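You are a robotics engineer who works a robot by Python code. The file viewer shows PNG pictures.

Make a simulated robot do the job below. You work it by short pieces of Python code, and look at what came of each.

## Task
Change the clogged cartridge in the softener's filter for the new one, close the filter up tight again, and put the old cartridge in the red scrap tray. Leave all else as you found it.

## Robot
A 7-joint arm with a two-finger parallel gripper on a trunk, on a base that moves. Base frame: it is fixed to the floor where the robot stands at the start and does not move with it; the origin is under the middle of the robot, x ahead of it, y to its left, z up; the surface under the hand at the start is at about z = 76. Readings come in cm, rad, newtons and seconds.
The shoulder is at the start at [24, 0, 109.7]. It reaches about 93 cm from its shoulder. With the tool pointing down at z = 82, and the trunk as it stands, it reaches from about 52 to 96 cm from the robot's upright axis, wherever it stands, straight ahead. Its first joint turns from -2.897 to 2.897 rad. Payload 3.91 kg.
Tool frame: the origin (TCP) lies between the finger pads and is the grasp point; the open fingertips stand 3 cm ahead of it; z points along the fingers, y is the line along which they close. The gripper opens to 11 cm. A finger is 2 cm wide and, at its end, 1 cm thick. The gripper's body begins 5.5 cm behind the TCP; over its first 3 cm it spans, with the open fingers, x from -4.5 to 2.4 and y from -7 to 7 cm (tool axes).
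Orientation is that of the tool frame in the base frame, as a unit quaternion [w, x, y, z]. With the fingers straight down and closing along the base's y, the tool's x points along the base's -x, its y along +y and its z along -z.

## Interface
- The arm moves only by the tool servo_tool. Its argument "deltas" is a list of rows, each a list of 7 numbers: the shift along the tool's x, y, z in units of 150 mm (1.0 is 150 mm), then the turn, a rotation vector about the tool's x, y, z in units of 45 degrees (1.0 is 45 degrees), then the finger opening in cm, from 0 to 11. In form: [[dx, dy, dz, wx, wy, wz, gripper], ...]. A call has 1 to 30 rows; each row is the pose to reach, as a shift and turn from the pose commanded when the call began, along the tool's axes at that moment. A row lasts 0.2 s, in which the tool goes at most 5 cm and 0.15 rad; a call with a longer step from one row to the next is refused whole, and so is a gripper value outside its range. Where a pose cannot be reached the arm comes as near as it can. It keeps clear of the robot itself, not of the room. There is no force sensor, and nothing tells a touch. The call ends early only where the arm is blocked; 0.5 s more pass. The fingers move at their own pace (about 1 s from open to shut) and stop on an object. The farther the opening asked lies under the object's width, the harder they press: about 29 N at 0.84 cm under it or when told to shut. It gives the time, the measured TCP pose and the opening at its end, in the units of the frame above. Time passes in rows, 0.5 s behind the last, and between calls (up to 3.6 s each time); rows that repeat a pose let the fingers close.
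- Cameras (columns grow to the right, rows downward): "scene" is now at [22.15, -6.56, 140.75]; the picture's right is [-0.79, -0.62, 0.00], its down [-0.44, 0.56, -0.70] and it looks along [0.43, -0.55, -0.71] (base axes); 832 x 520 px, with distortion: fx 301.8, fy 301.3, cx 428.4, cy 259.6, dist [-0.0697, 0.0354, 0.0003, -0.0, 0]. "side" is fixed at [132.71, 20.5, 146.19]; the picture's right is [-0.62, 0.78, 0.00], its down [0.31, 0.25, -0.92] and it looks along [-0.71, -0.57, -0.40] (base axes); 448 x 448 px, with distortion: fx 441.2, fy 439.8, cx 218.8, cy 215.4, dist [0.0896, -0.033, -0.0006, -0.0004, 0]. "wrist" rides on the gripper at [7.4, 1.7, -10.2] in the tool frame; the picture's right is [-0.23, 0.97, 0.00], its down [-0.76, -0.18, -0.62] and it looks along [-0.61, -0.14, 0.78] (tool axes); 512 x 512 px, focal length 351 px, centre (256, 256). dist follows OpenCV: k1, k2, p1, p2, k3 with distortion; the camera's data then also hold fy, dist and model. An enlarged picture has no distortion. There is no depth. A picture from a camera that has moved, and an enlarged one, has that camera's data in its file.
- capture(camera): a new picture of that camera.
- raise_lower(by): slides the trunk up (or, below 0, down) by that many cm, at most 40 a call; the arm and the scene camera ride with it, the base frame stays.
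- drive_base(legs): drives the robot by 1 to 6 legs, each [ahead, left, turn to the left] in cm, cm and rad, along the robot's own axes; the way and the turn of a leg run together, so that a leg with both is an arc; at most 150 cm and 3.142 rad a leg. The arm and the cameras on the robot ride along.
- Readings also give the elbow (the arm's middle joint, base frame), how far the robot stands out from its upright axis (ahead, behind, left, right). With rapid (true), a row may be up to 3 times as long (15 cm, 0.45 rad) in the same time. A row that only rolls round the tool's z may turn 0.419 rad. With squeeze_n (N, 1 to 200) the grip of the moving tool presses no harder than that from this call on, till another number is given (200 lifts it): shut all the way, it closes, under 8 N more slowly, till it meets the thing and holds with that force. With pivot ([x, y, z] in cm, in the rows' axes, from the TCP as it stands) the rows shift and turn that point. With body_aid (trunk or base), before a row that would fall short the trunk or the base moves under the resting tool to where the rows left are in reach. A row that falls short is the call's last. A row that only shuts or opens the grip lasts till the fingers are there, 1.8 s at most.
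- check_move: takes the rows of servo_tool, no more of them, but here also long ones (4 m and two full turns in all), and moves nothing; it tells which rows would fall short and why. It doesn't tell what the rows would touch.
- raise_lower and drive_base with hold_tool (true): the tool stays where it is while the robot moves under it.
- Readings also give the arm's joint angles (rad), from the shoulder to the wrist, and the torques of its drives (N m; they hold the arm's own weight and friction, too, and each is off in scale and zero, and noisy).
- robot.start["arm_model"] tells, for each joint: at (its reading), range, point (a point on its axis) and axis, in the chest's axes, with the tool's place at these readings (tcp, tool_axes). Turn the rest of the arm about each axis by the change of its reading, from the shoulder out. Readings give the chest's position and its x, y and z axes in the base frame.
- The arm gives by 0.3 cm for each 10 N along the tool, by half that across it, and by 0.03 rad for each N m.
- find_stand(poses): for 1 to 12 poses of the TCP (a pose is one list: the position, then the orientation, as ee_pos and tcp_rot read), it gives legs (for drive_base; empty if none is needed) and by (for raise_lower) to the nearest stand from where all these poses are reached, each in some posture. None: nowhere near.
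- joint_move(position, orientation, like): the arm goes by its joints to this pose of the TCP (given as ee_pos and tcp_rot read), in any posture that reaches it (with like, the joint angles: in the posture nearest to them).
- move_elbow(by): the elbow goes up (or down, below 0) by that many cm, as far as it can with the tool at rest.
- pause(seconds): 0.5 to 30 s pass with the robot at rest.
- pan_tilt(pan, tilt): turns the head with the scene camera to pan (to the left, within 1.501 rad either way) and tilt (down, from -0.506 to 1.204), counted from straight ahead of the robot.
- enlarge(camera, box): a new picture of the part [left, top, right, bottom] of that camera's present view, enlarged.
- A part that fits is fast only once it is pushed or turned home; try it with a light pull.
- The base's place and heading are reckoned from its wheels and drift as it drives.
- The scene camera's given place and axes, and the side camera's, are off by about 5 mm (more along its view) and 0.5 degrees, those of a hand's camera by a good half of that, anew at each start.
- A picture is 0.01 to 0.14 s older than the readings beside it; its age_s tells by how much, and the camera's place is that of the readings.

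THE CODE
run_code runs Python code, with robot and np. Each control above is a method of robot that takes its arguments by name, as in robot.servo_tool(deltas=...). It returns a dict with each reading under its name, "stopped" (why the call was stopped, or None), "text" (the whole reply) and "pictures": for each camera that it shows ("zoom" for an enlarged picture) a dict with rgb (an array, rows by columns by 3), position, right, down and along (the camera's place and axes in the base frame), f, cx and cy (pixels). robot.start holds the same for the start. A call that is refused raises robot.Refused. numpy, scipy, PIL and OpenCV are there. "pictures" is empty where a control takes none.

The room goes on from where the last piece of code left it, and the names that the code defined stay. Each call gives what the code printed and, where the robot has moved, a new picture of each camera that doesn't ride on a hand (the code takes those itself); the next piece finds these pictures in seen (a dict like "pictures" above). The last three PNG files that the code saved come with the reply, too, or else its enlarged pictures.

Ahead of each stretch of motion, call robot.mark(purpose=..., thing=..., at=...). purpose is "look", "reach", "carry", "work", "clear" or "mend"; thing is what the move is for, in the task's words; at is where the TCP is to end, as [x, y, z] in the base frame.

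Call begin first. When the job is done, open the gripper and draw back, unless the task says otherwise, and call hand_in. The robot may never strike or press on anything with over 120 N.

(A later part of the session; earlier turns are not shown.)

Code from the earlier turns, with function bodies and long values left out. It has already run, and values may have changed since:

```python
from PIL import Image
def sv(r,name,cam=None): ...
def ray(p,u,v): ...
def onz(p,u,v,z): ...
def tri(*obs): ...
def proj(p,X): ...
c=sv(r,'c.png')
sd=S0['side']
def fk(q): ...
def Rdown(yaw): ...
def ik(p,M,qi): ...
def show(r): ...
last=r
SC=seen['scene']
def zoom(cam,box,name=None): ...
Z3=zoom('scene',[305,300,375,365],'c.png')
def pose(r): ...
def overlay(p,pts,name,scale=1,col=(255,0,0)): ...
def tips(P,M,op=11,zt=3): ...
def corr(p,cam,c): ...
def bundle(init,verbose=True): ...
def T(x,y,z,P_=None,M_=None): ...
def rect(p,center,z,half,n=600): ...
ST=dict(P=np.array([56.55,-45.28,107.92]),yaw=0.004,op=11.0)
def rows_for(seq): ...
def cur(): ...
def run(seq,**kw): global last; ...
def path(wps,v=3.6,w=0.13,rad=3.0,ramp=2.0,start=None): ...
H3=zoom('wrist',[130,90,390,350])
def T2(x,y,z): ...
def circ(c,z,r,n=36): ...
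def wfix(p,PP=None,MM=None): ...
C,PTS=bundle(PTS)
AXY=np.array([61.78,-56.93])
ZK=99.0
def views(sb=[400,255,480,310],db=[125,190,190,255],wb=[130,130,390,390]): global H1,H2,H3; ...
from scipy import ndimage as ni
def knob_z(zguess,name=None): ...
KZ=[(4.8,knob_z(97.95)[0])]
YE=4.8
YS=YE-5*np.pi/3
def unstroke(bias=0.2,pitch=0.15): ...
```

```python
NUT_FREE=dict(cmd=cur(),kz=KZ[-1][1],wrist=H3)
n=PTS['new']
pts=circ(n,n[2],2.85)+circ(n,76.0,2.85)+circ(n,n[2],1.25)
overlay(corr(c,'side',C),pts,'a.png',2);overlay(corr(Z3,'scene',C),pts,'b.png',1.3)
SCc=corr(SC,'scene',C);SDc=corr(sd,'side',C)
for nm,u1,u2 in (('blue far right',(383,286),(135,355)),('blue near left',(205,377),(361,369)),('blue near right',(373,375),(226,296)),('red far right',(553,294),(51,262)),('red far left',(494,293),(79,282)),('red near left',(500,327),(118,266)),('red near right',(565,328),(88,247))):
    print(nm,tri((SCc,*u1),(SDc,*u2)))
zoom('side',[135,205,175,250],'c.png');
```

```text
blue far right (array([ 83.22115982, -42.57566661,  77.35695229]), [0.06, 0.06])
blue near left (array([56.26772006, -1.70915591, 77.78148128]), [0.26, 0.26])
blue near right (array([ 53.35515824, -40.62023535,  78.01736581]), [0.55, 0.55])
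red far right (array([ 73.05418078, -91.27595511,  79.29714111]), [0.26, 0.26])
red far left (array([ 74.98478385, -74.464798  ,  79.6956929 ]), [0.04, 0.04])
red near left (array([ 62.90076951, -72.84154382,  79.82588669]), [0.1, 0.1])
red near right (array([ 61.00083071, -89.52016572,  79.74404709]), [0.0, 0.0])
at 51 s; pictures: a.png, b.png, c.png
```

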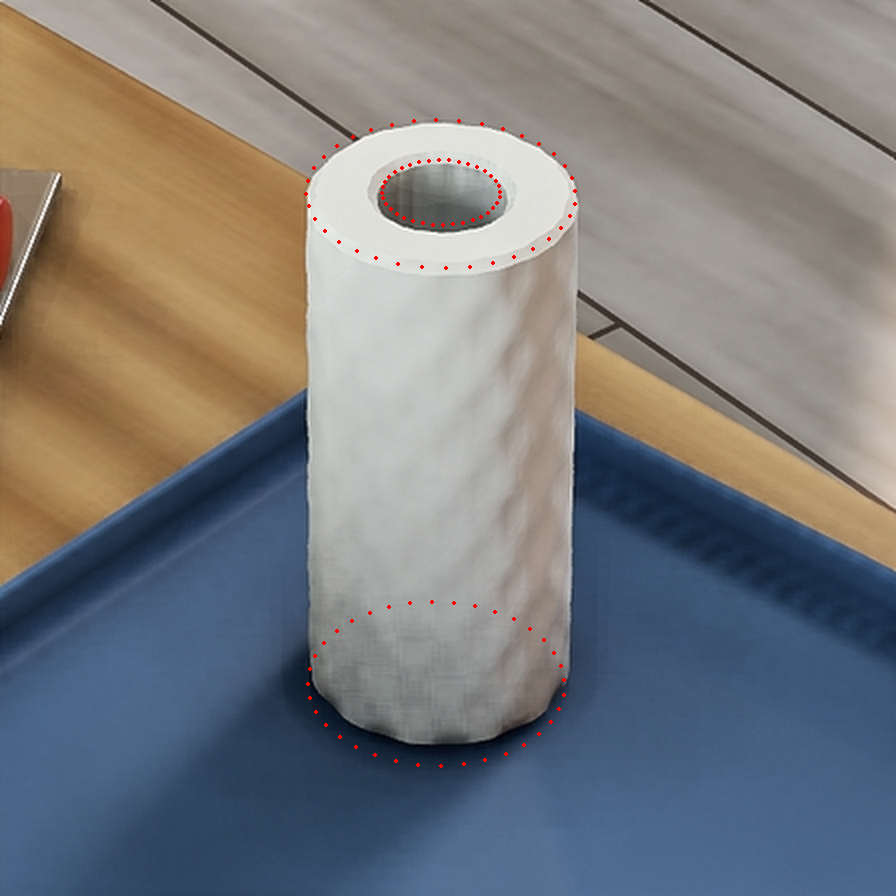

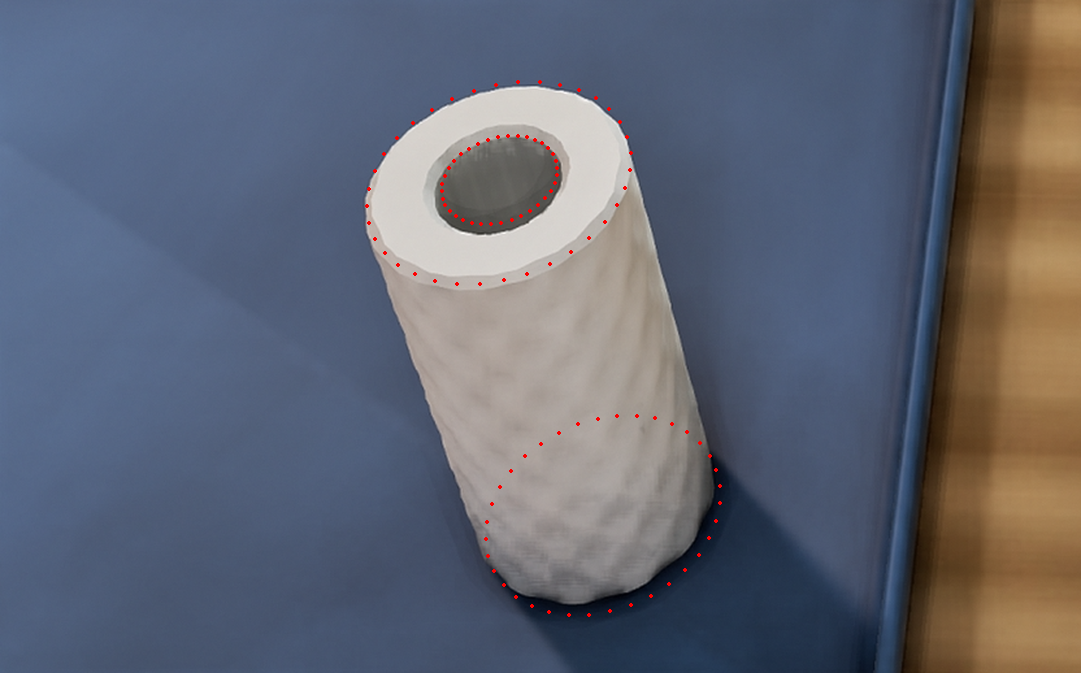

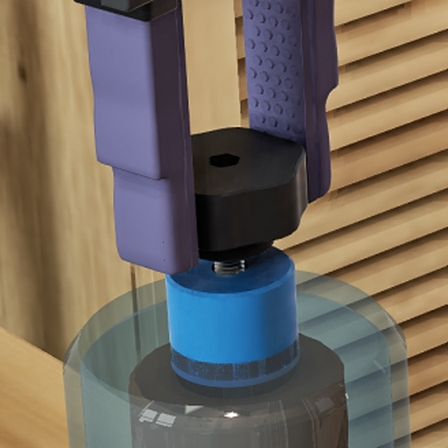

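```python
NP=np.array([76.,-37.])
robot.mark(purpose="carry",thing="filter's nut",at=[*NP,79.9])
seq=path([[*AXY,102.0,YE,0]],v=1.2,ramp=1)[:-1]
s0=seq[-1]
seq+=path([[*AXY,104.5,YE,0],[74,-40,101,YE,0],[*NP,92,YE,0],[*NP,81.5,YE,0]],v=4.0,ramp=1.5,start=s0,rad=4)
seq+=[np.r_[NP,80.6,YE,0],np.r_[NP,80.1,YE,0],np.r_[NP,79.9,YE,0]]
print(robot.check_move(deltas=rows_for(seq))['text'])
r=run(seq)
def around(cam,X,half,name,asp=1.0):
    p=corr(SC if cam=='scene' else sd,cam,C);u,v=proj(p,X)
    return zoom(cam,[u-half*asp,v-half,u+half*asp,v+half],name)
H1=around('scene',[*NP,78],20,'a.png',1.6);H2=around('side',[*NP,78],28,'b.png');H3=wfix(zoom('wrist',[130,130,390,390],'c.png'))
```

```text
every row is in reach
t 54.7 cmd [ 76.  -37.   79.9   4.8   0. ] err [-0.09 -0.08  0.07] rot [ 0.001 -0.001 -0.001] open 4.23 q7 -2.073 tau [-0.12, 18.8, -6.95, -0.74, -0.31, 0.44, 0.08] stopped None
at 55 s; pictures: scene, side, a.png, b.png, c.png
```

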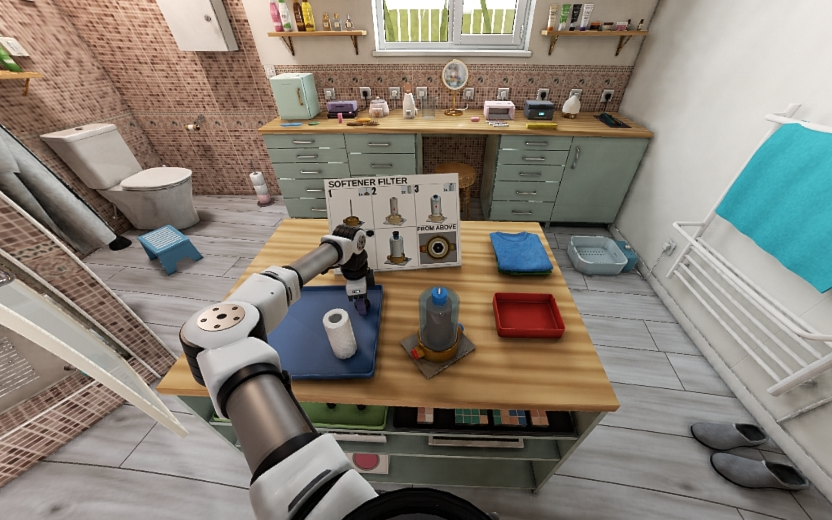

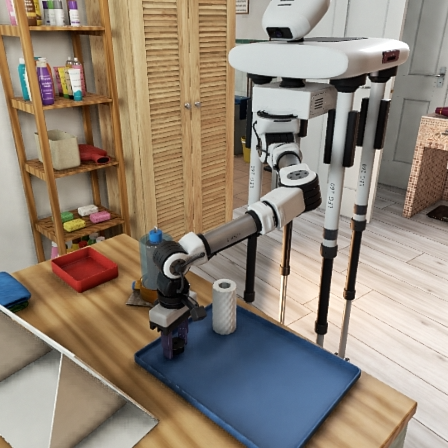

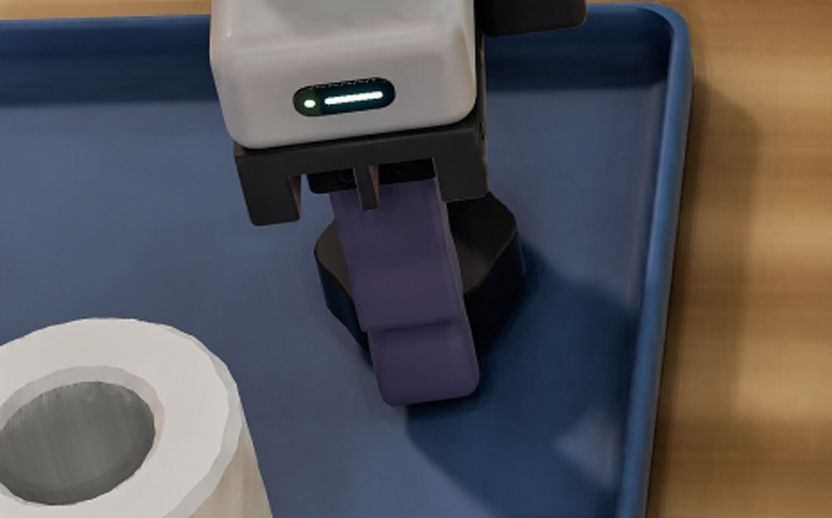

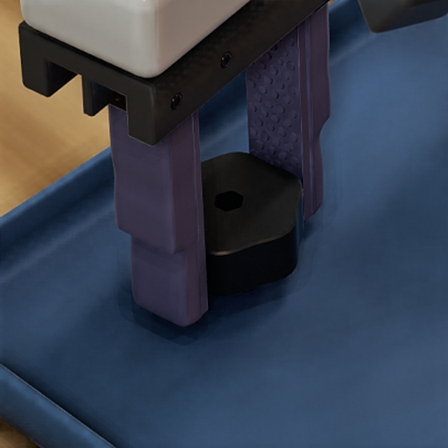

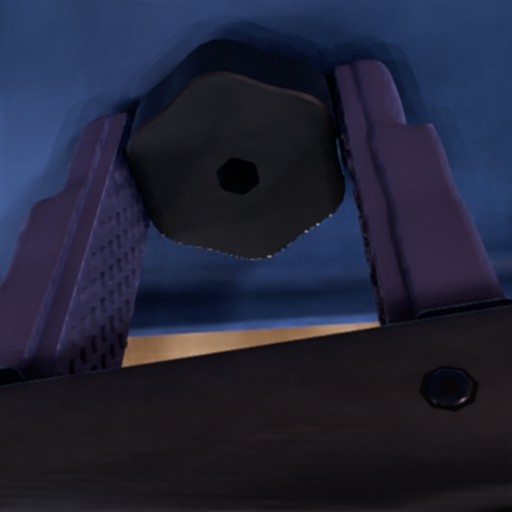

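```python
NUT_PARK=dict(cmd=cur(),side=H2,wrist=H3)
robot.mark(purpose="clear",thing="filter's nut",at=[*NP,86])
s=np.r_[NP,79.87,YE,5.6]
run([s,s])
H2b=around('side',[*NP,78],28,'a.png')
ZB=96.55
robot.mark(purpose="reach",thing="filter's bowl",at=[*AXY,ZB])
seq=path([[*NP,93,YE,5.6],[72,-44,103,YE,5.4],[*AXY,104,YE,5.2],[*AXY,ZB+1.0,YE,5.0]],v=4.2,rad=4,ramp=2)
seq+=[np.r_[AXY,ZB+0.3,YE,5.0],np.r_[AXY,ZB,YE,5.0]]
r=run(seq)
H2=zoom('side',[130,205,180,255],'b.png');H3=wfix(zoom('wrist',[130,130,390,390],'c.png'))
```

```text
t 55.6 cmd [ 76.   -37.    79.87   4.8    5.6 ] err [-0.06  0.05  0.03] rot [ 0.001 -0.001 -0.001] open 5.63 q7 -2.073 tau [-0.12, 20.26, -7.34, -0.15, -0.31, 0.25, 0.06] stopped None
t 59.1 cmd [ 61.78 -56.93  96.55   4.8    5.  ] err [-0.23 -0.12 -0.08] rot [0.003 0.003 0.002] open 5.04 q7 -2.723 tau [-0.56, 14.55, -7.53, -1.45, -0.12, 0.09, 0.16] stopped None
at 59 s; pictures: scene, side, a.png, b.png, c.png
```

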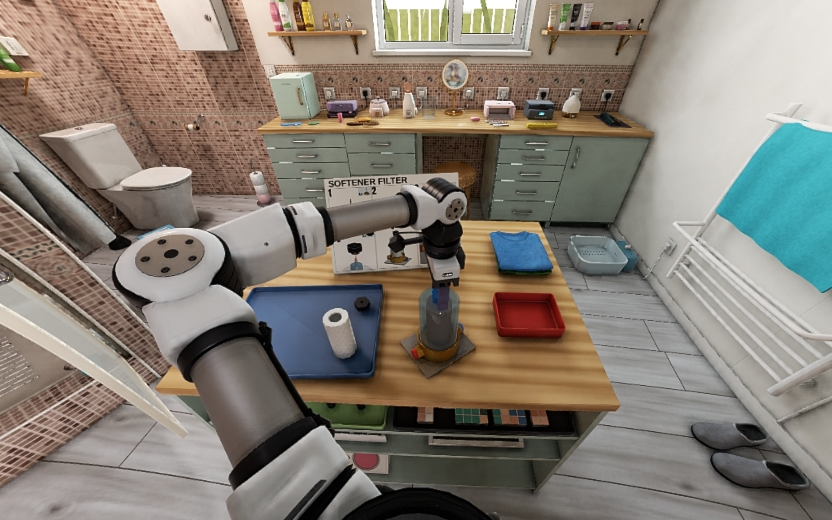

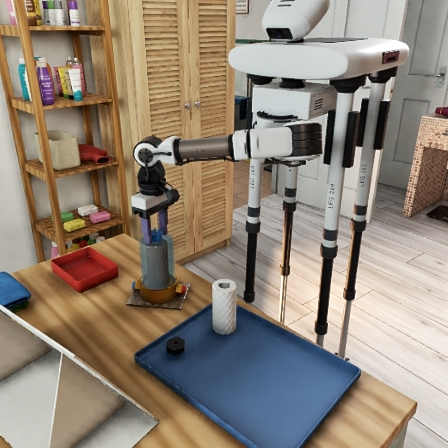

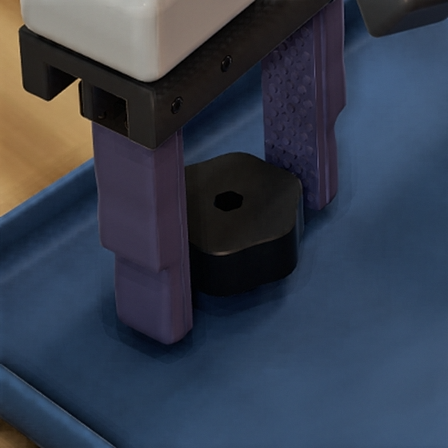

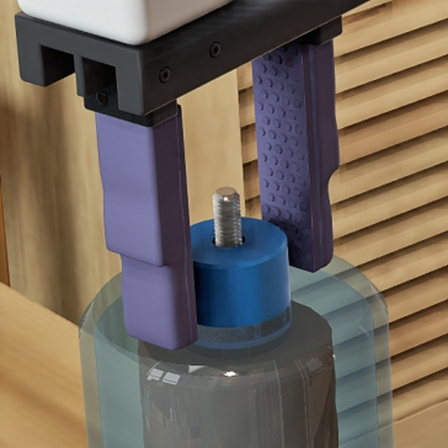

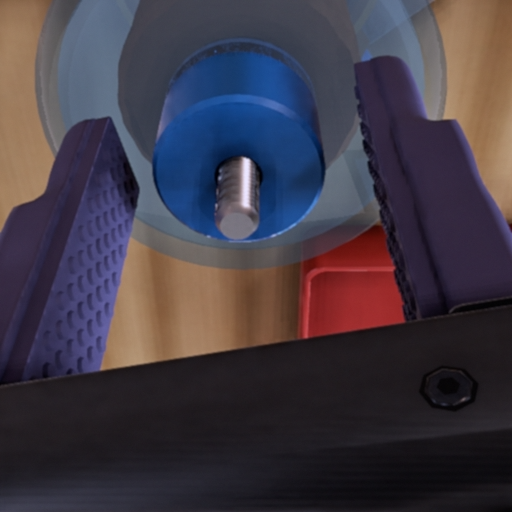

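```python
BOWL0=dict(side=H2,wrist=H3,cmd=cur())
H1=zoom('scene',[400,265,480,320])
print('rod top',tri((corr(H2,'side',C),226,192),(corr(H3,'wrist',C),236,224)))
robot.mark(purpose="work",thing="filter's bowl: grip and lift off",at=[*AXY,ZB+5])
run([np.r_[AXY,ZB,YE,0]])
BOWL1=dict(side=zoom('side',[130,205,180,255]),wrist=wfix(zoom('wrist',[130,130,390,390],'c.png')),scene=zoom('scene',[400,265,480,320]),cmd=cur())
r=run(path([[*AXY,ZB+5,YE,0]],v=1.3,ramp=2))
H1=zoom('scene',[395,265,485,382],'a.png');H2=zoom('side',[105,200,215,310],'b.png')
```

```text
rod top (array([ 61.78237557, -56.86969724,  96.97867324]), [0.05, 0.05])
t 60.0 cmd [ 61.78 -56.93  96.55   4.8    0.  ] err [-0.23 -0.1  -0.08] rot [0.003 0.003 0.002] open 3.35 q7 -2.723 tau [-0.78, 14.73, -7.97, -1.9, -0.23, 0.33, 0.04] stopped None
t 61.5 cmd [ 61.78 -56.93 101.55   4.8    0.  ] err [-0.03 -0.01  0.02] rot [0.003 0.003 0.002] open 3.35 q7 -2.702 tau [-0.73, 14.86, -8.35, -1.91, -0.22, 0.37, 0.07] stopped None
at 62 s; pictures: scene, side, c.png, a.png, b.png
```

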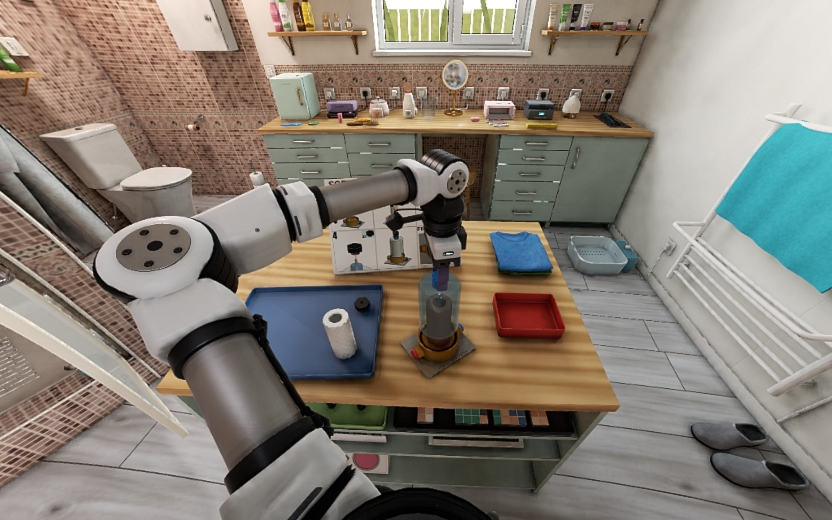

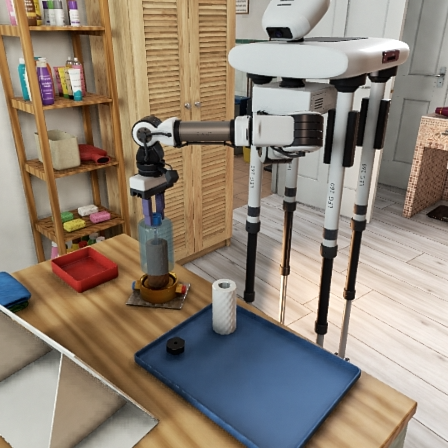

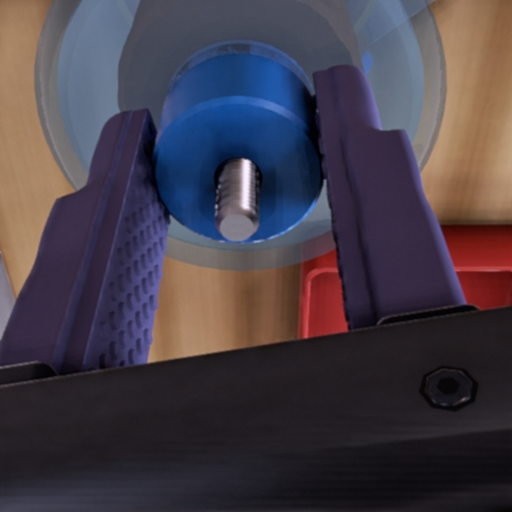

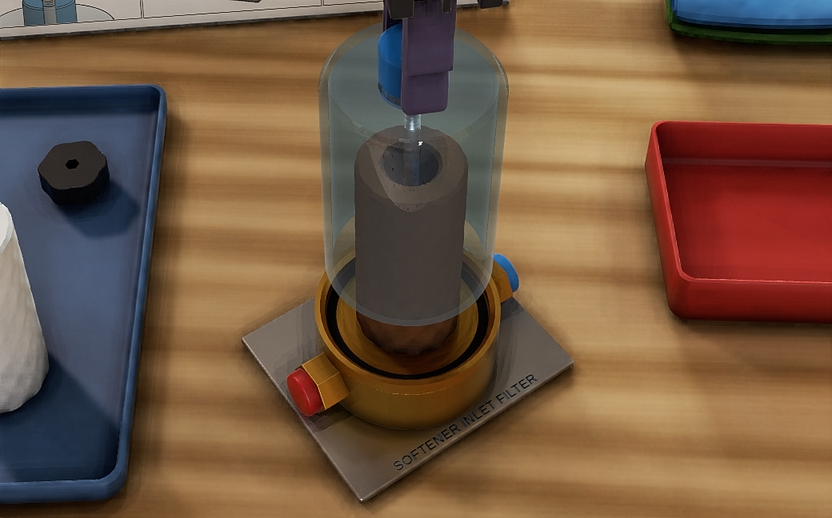

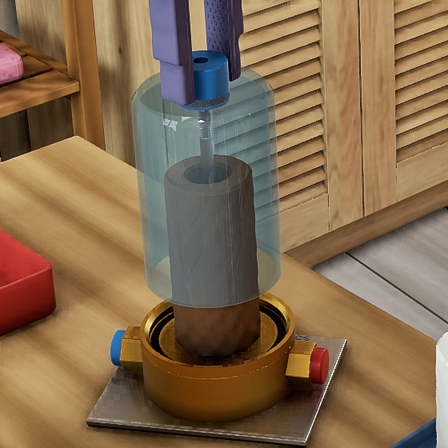

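```python
k=PTS['knob']
pts=circ(k,84.6,4.5,48)+circ(k,92.3,2.85)+circ(k,79.8,2.85)+circ(k,80.6,5.25,60)
overlay(corr(H2,'side',C),pts,'a.png',2.2);overlay(corr(H1,'scene',C),pts,'b.png',1.6)
BOWL2=dict(side=H2,scene=H1,wrist=wfix(zoom('wrist',[110,30,390,310],'c.png')),cmd=cur())
```

```text
at 62 s; pictures: a.png, b.png, c.png
```

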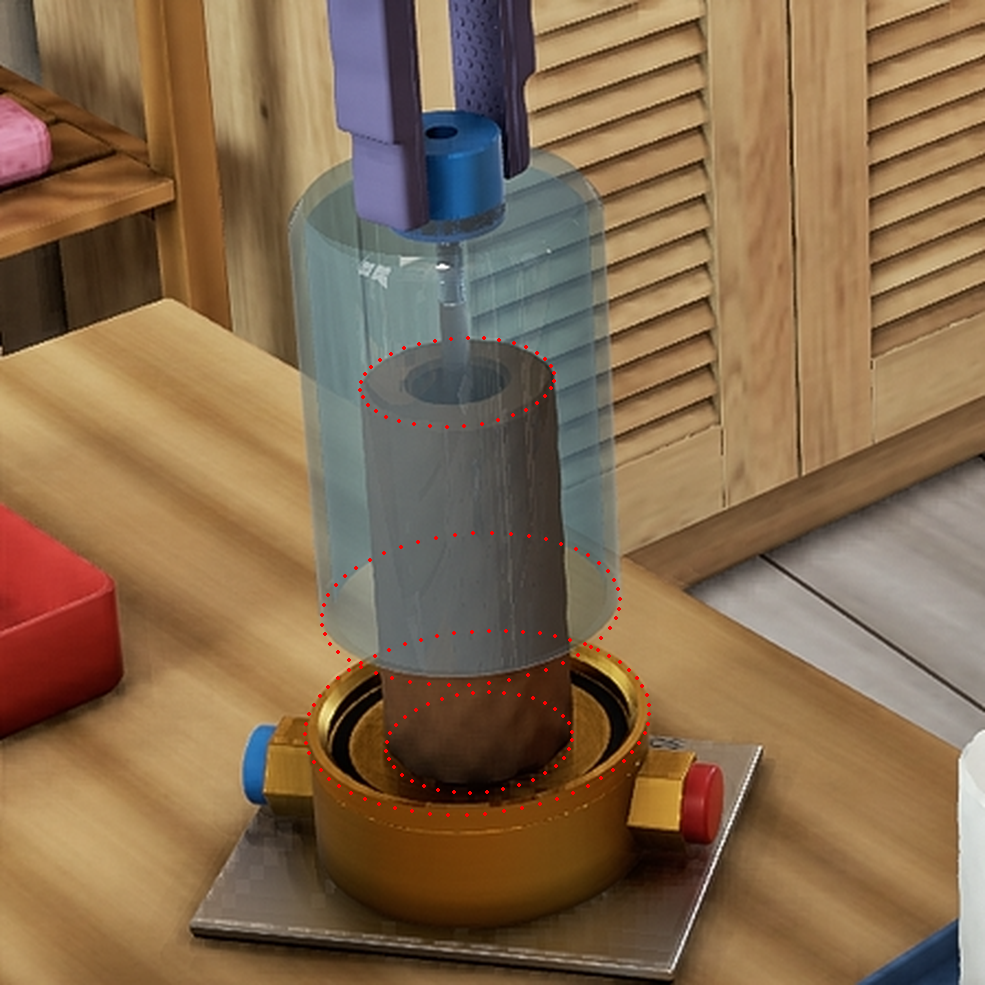

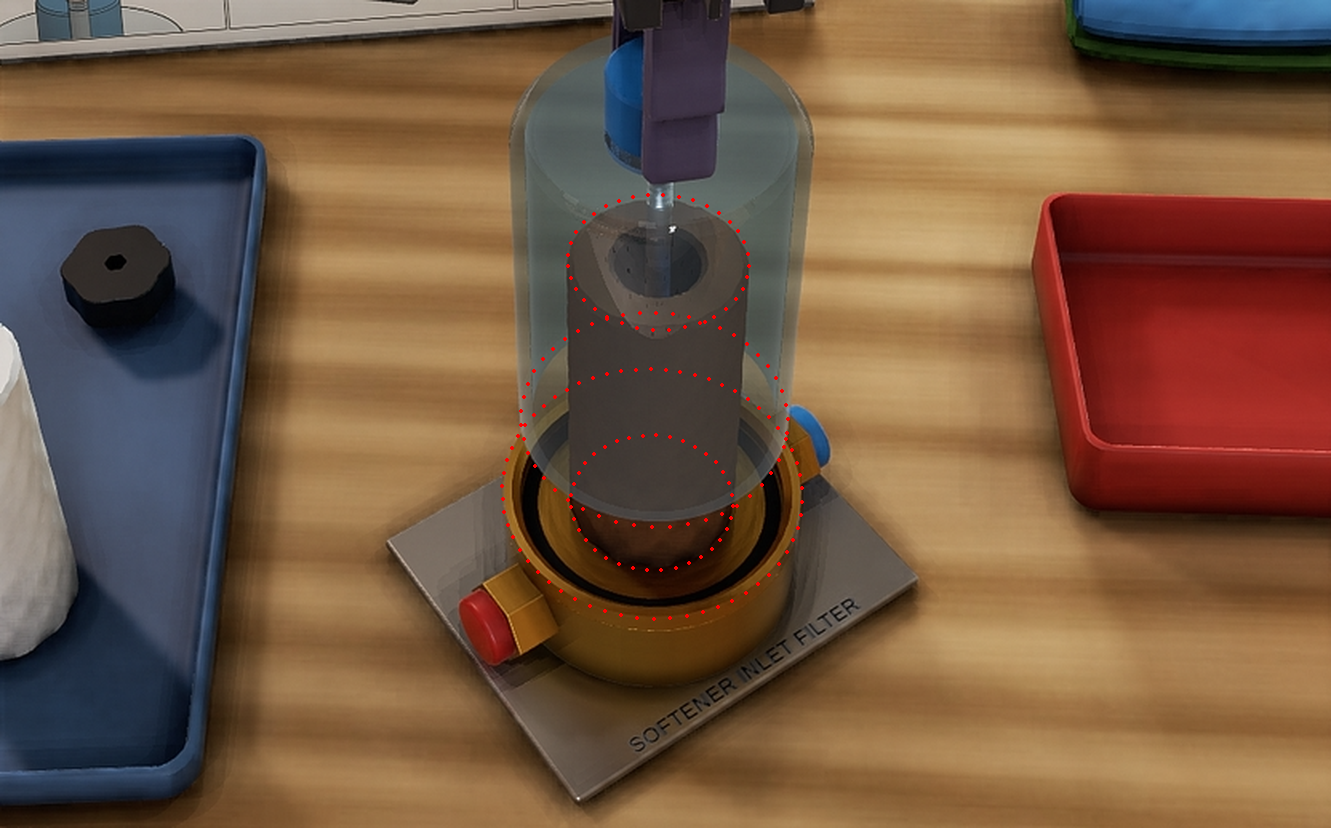

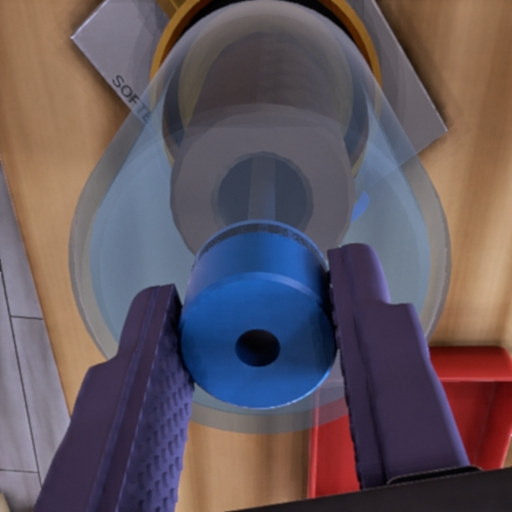

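```python
BP=np.array([73.5,-26.]);ZBP=93.25
robot.mark(purpose="carry",thing="filter's bowl",at=[*BP,ZBP])
seq=path([[*AXY,118.0,YE,0],[70,-37,115,YE,0],[*BP,109,YE,0],[*BP,ZBP+1.3,YE,0]],v=3.6,rad=2.8,ramp=2.5)
seq+=[np.r_[BP,ZBP+0.6,YE,0],np.r_[BP,ZBP+0.2,YE,0],np.r_[BP,ZBP,YE,0]]
print(np.array(seq)[:,:3].round(1).tolist())
ck=robot.check_move(deltas=rows_for(seq))['text'];print(ck)
if ck.startswith('every row'):
    r=run(seq)
    H1=around('scene',[*BP,84],36,'a.png',1.6);H2=around('side',[*BP,85],55,'b.png');H3=wfix(zoom('wrist',[110,30,390,310],'c.png'))
```

```text
[[61.8, -56.9, 102.2], [61.8, -56.9, 104.3], [61.8, -56.9, 107.6], [61.8, -56.9, 111.0], [61.8, -56.9, 114.5], [62.2, -55.8, 117.5], [63.5, -52.7, 117.4], [64.8, -49.5, 116.9], [66.1, -46.4, 116.4], [67.4, -43.2, 115.9], [68.7, -40.1, 115.5], [70.0, -36.9, 114.7], [71.0, -33.9, 113.3], [71.9, -31.0, 111.7], [72.8, -28.1, 110.1], [73.5, -26.1, 107.5], [73.5, -26.0, 104.0], [73.5, -26.0, 100.6], [73.5, -26.0, 97.3], [73.5, -26.0, 95.2], [73.5, -26.0, 94.6], [73.5, -26.0, 93.8], [73.5, -26.0, 93.4], [73.5, -26.0, 93.2]]
every row is in reach
t 66.6 cmd [ 73.5  -26.    93.25   4.8    0.  ] err [-0.06  0.12  0.13] rot [0.003 0.003 0.002] open 3.35 q7 -1.876 tau [-0.02, 20.93, -8.06, -0.42, -0.15, 0.24, 0.06] stopped None
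at 67 s; pictures: scene, side, a.png, b.png, c.png
```

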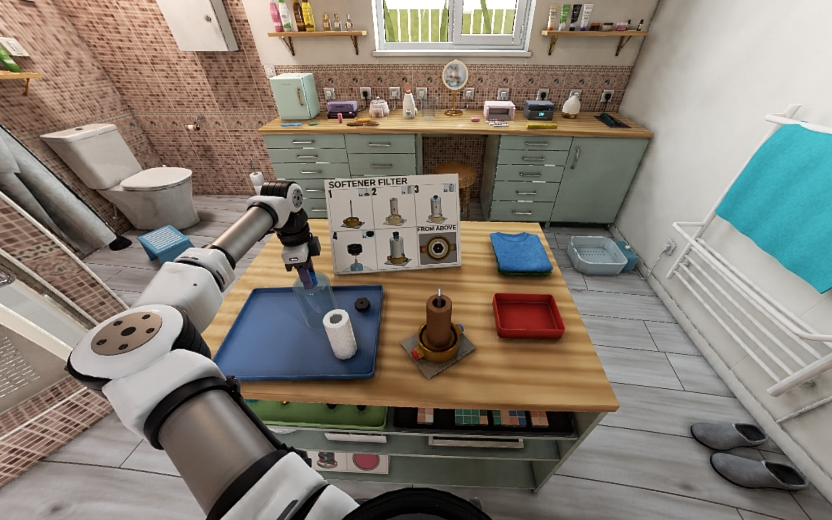

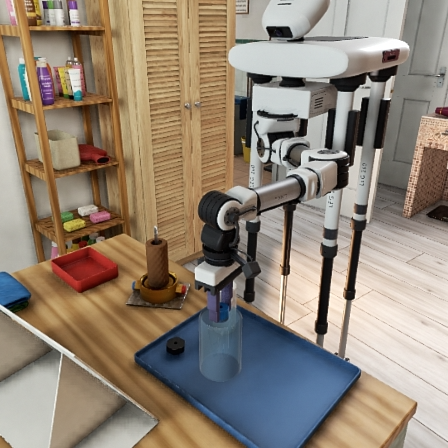

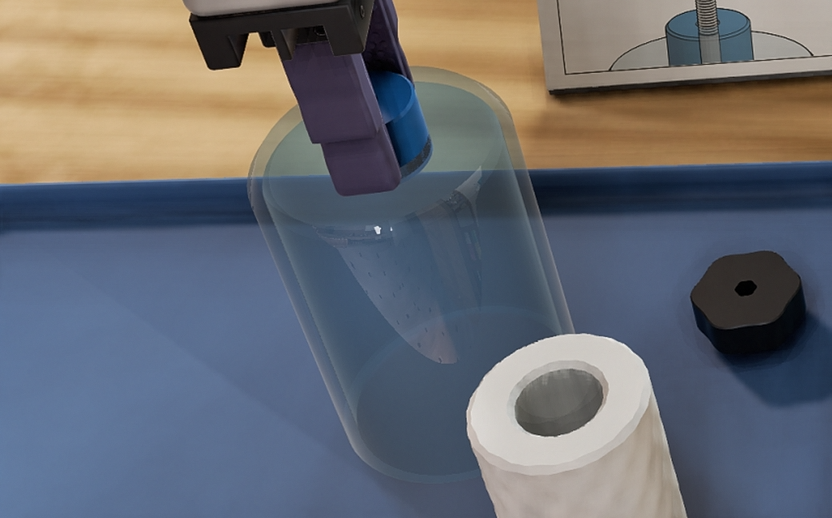

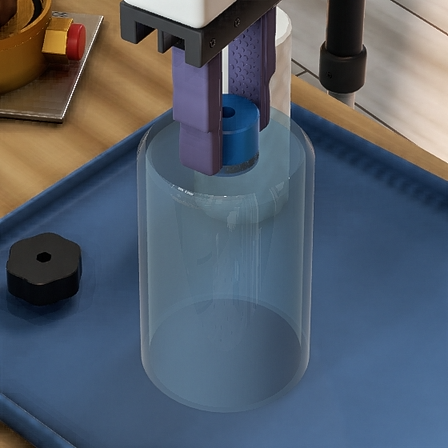

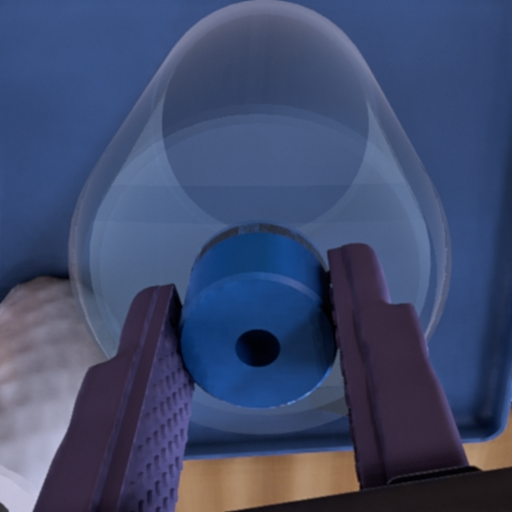

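```python
BOWL_PARK=dict(cmd=cur(),side=H2,scene=H1,wrist=H3)
robot.mark(purpose="clear",thing="filter's bowl",at=[*BP,99])
s=np.r_[BP,ZBP-0.03,YE,5.0]
run([s,s])
H2b=around('side',[*BP,85],55,'a.png');BOWL_PARK['wrist_open']=wfix(zoom('wrist',[110,30,390,310]))
ZC=92.6
robot.mark(purpose="reach",thing="clogged cartridge",at=[*AXY,ZC])
seq=path([[*BP,101,YE,5.5],[*AXY,104.5,YE,7.6],[*AXY,ZC+1.0,YE,7.6]],v=4.2,rad=3.5,ramp=2)
seq+=[np.r_[AXY,ZC+0.3,YE,7.4],np.r_[AXY,ZC,YE,7.4]]
r=run(seq)
H2=zoom('side',[120,205,195,280],'b.png');H3=wfix(zoom('wrist',[110,110,410,410],'c.png'))
```

```text
t 67.6 cmd [ 73.5  -26.    93.22   4.8    5.  ] err [-0.05  0.11  0.16] rot [0.003 0.003 0.002] open 5.06 q7 -1.876 tau [-0.35, 20.02, -7.93, -0.82, -0.22, 0.24, 0.12] stopped None
t 71.5 cmd [ 61.78 -56.93  92.6    4.8    7.4 ] err [-0.1  -0.02  0.05] rot [ 0.001 -0.001 -0.001] open 7.44 q7 -2.749 tau [-0.49, 14.84, -8.14, -0.56, -0.12, 0.18, 0.01] stopped None
at 72 s; pictures: scene, side, a.png, b.png, c.png
```

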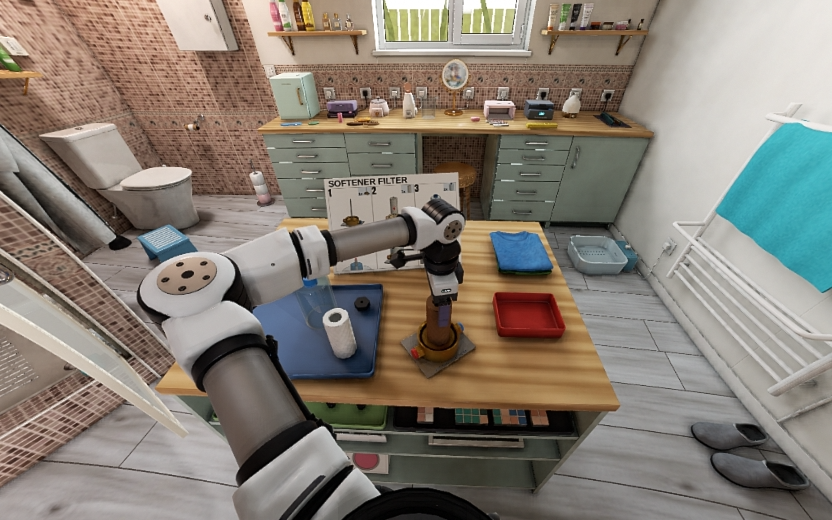

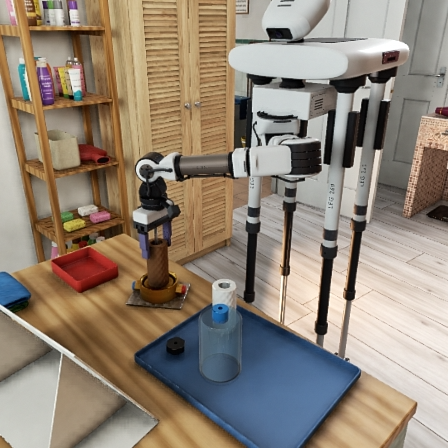

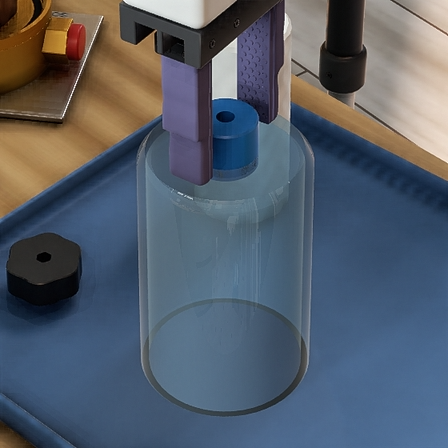

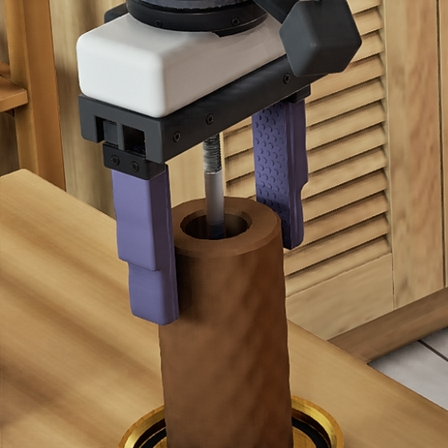

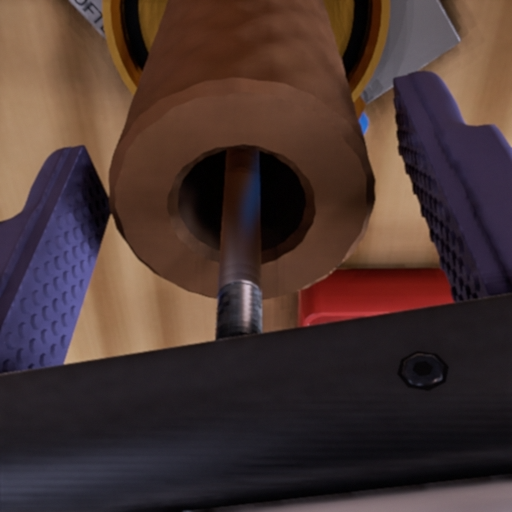

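```python
OLD0=dict(side=H2,wrist=H3,scene=zoom('scene',[395,275,485,382]),side_full=zoom('side',[105,205,215,315]))
robot.mark(purpose="work",thing="clogged cartridge: grip and pull off",at=[*AXY,ZC+4])
run([np.r_[AXY,ZC,YE,0]])
OLD1=dict(side=zoom('side',[120,205,195,280]),wrist=wfix(zoom('wrist',[110,110,410,410])),cmd=cur())
r=run(path([[*AXY,ZC+4,YE,0]],v=1.0,ramp=2))
H1=zoom('scene',[395,275,485,382],'a.png');H2=zoom('side',[105,205,215,315],'b.png');H3=wfix(zoom('wrist',[110,110,410,410],'c.png'))
```

```text
t 72.8 cmd [ 61.78 -56.93  92.6    4.8    0.  ] err [-0.09 -0.01  0.04] rot [ 0.001  0.001 -0.001] open 5.7 q7 -2.747 tau [-0.59, 14.52, -8.56, -0.99, -0.22, 0.25, 0.16] stopped None
t 74.3 cmd [ 61.78 -56.93  96.6    4.8    0.  ] err [-0.08  0.07  0.06] rot [-0.001 -0.001 -0.004] open 5.7 q7 -2.731 tau [-0.16, 15.23, -7.87, -1.18, -0.11, 0.32, 0.08] stopped None
at 74 s; pictures: scene, side, a.png, b.png, c.png
```

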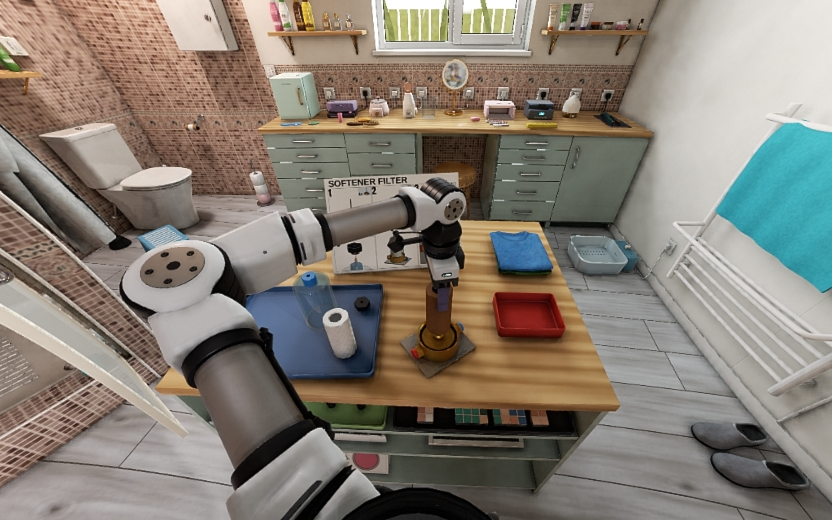

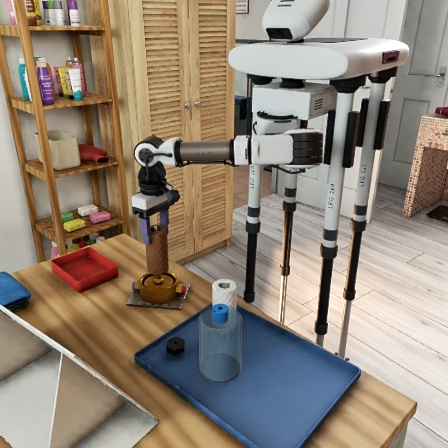

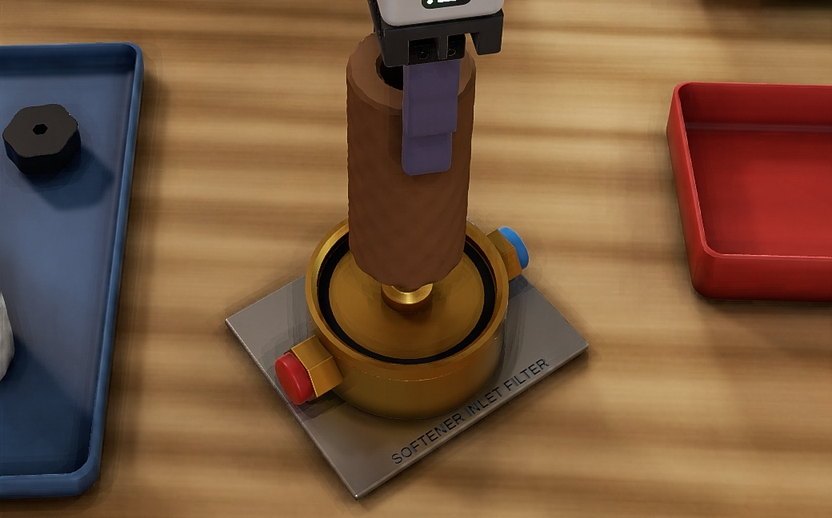

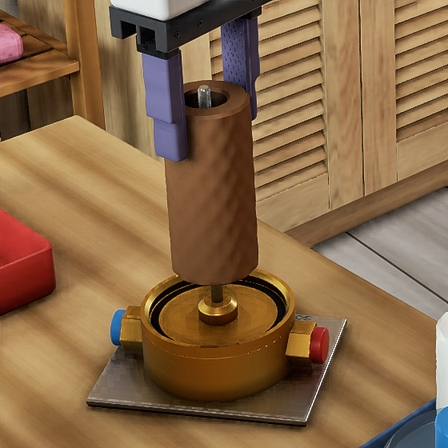

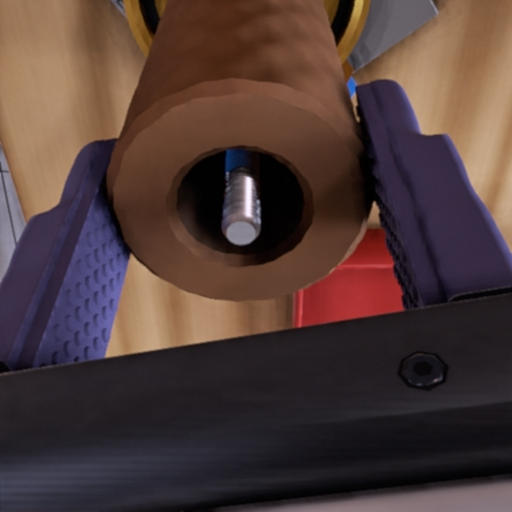

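```python
OLD2=dict(scene=H1,side=H2,wrist=H3,cmd=cur())
RP=np.array([68.,-82.]);ZR=88.9;YR=4.45
robot.mark(purpose="carry",thing="clogged cartridge to the red scrap tray",at=[*RP,ZR])
seq=path([[*AXY,113.8,YE,0],[64,-66,113,YE-0.12,0],[*RP,103,YR,0],[*RP,ZR+1.3,YR,0]],v=3.8,rad=2.5,ramp=2.5)
seq+=[np.r_[RP,ZR+0.6,YR,0],np.r_[RP,ZR+0.2,YR,0],np.r_[RP,ZR,YR,0]]
print(np.array(seq)[:,:3].round(1).tolist())
ck=robot.check_move(deltas=rows_for(seq))['text'];print(ck)
if ck.startswith('every row'):
    r=run(seq)
    H1=around('scene',[*RP,82],36,'a.png',1.6);H2=around('side',[*RP,83],40,'b.png');H3=wfix(zoom('wrist',[110,110,410,410],'c.png'))
```

```text
[[61.8, -56.9, 97.3], [61.8, -56.9, 99.5], [61.8, -56.9, 103.0], [61.8, -56.9, 106.7], [61.8, -56.9, 110.4], [62.1, -58.2, 113.5], [63.0, -61.8, 113.4], [63.8, -65.3, 112.9], [64.6, -68.6, 111.4], [65.4, -71.6, 109.5], [66.2, -74.7, 107.6], [66.9, -77.7, 105.7], [67.7, -80.7, 103.7], [68.0, -82.0, 100.3], [68.0, -82.0, 96.6], [68.0, -82.0, 93.1], [68.0, -82.0, 90.9], [68.0, -82.0, 90.2], [68.0, -82.0, 89.5], [68.0, -82.0, 89.1], [68.0, -82.0, 88.9]]
every row is in reach
t 78.7 cmd [ 68.   -82.    88.9    4.45   0.  ] err [-0.02  0.09  0.15] rot [-0.002  0.003 -0.006] open 5.7 q7 -2.485 tau [0.76, 18.62, -7.55, -0.66, -0.11, 0.14, 0.08] stopped None
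at 79 s; pictures: scene, side, a.png, b.png, c.png
```

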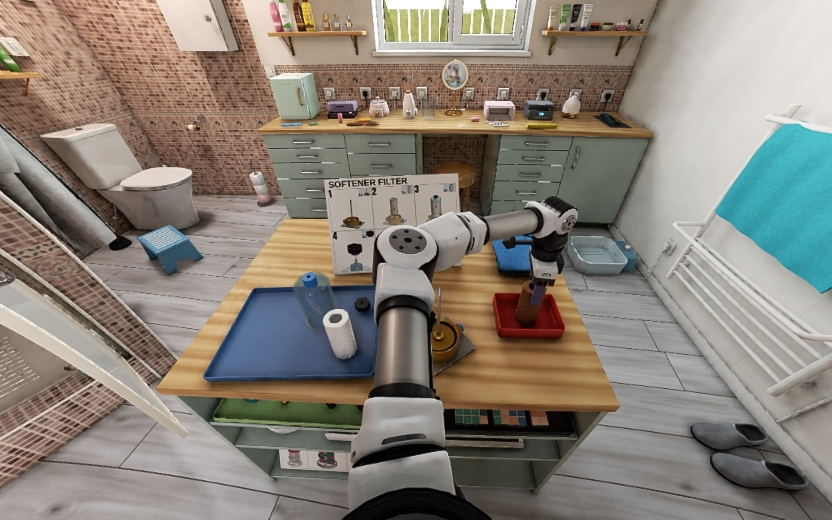

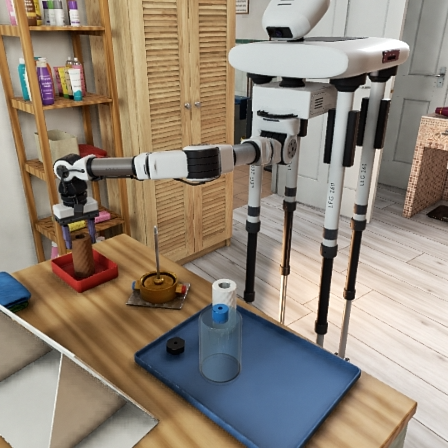

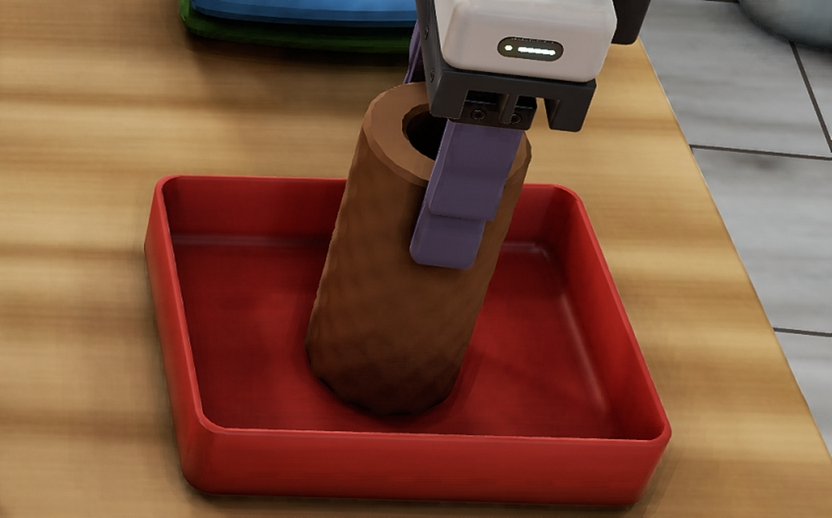

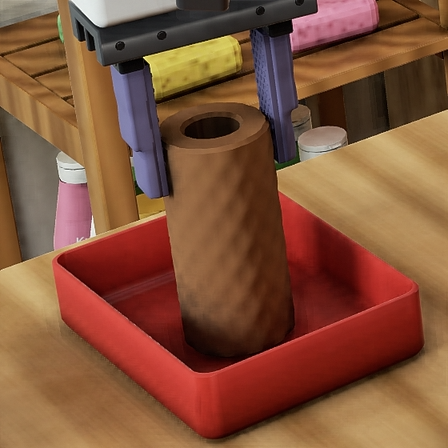

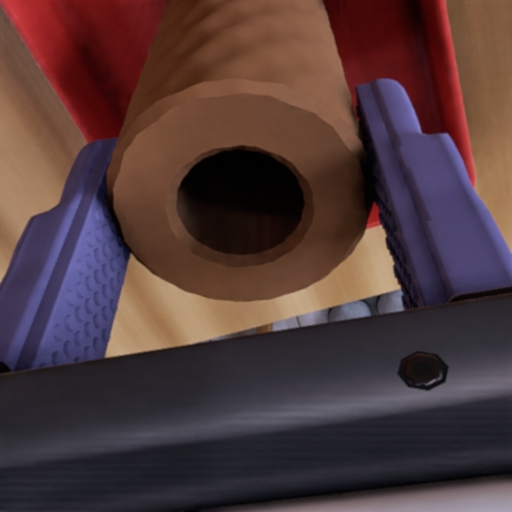

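```python
robot.mark(purpose="clear",thing="clogged cartridge",at=[*RP,95])
s=np.r_[RP,ZR-0.05,YR,7.5]
run([s,s])
NC=np.array([62.34,-33.6]);ZN=89.1
robot.mark(purpose="reach",thing="new cartridge",at=[*NC,ZN])
seq=path([[*RP,97,YR,7.6],[65.5,-66,104.5,YR+0.1,7.6],[63.5,-48,104.5,YE-0.05,7.6],[*NC,98,YE,7.6],[*NC,ZN+1.0,YE,7.6]],v=4.5,rad=4,ramp=2)
seq+=[np.r_[NC,ZN+0.3,YE,7.4],np.r_[NC,ZN,YE,7.4]]
r=run(seq)
H1=around('scene',[*NC,86],30,'a.png',1.6);H3=wfix(zoom('wrist',[110,110,410,410],'c.png'))
Image.fromarray(((H3['rgb'].astype(float)+OLD0['wrist']['rgb'])/2).astype(np.uint8)).resize((1024,1024),Image.LANCZOS).save('b.png')
```

```text
t 79.9 cmd [ 68.   -82.    88.85   4.45   7.5 ] err [-0.02 -0.01 -0.07] rot [-0.001  0.002 -0.006] open 7.52 q7 -2.487 tau [-0.56, 19.72, -7.64, -0.05, -0.19, 0.24, 0.1] stopped None
t 84.4 cmd [ 62.34 -33.6   89.1    4.8    7.4 ] err [-0.03 -0.06 -0.02] rot [-0.003 -0.    -0.007] open 7.39 q7 -2.224 tau [-0.66, 16.51, -9.1, 0.14, -0.27, 0.37, 0.08] stopped None
at 84 s; pictures: scene, side, a.png, c.png, b.png
```

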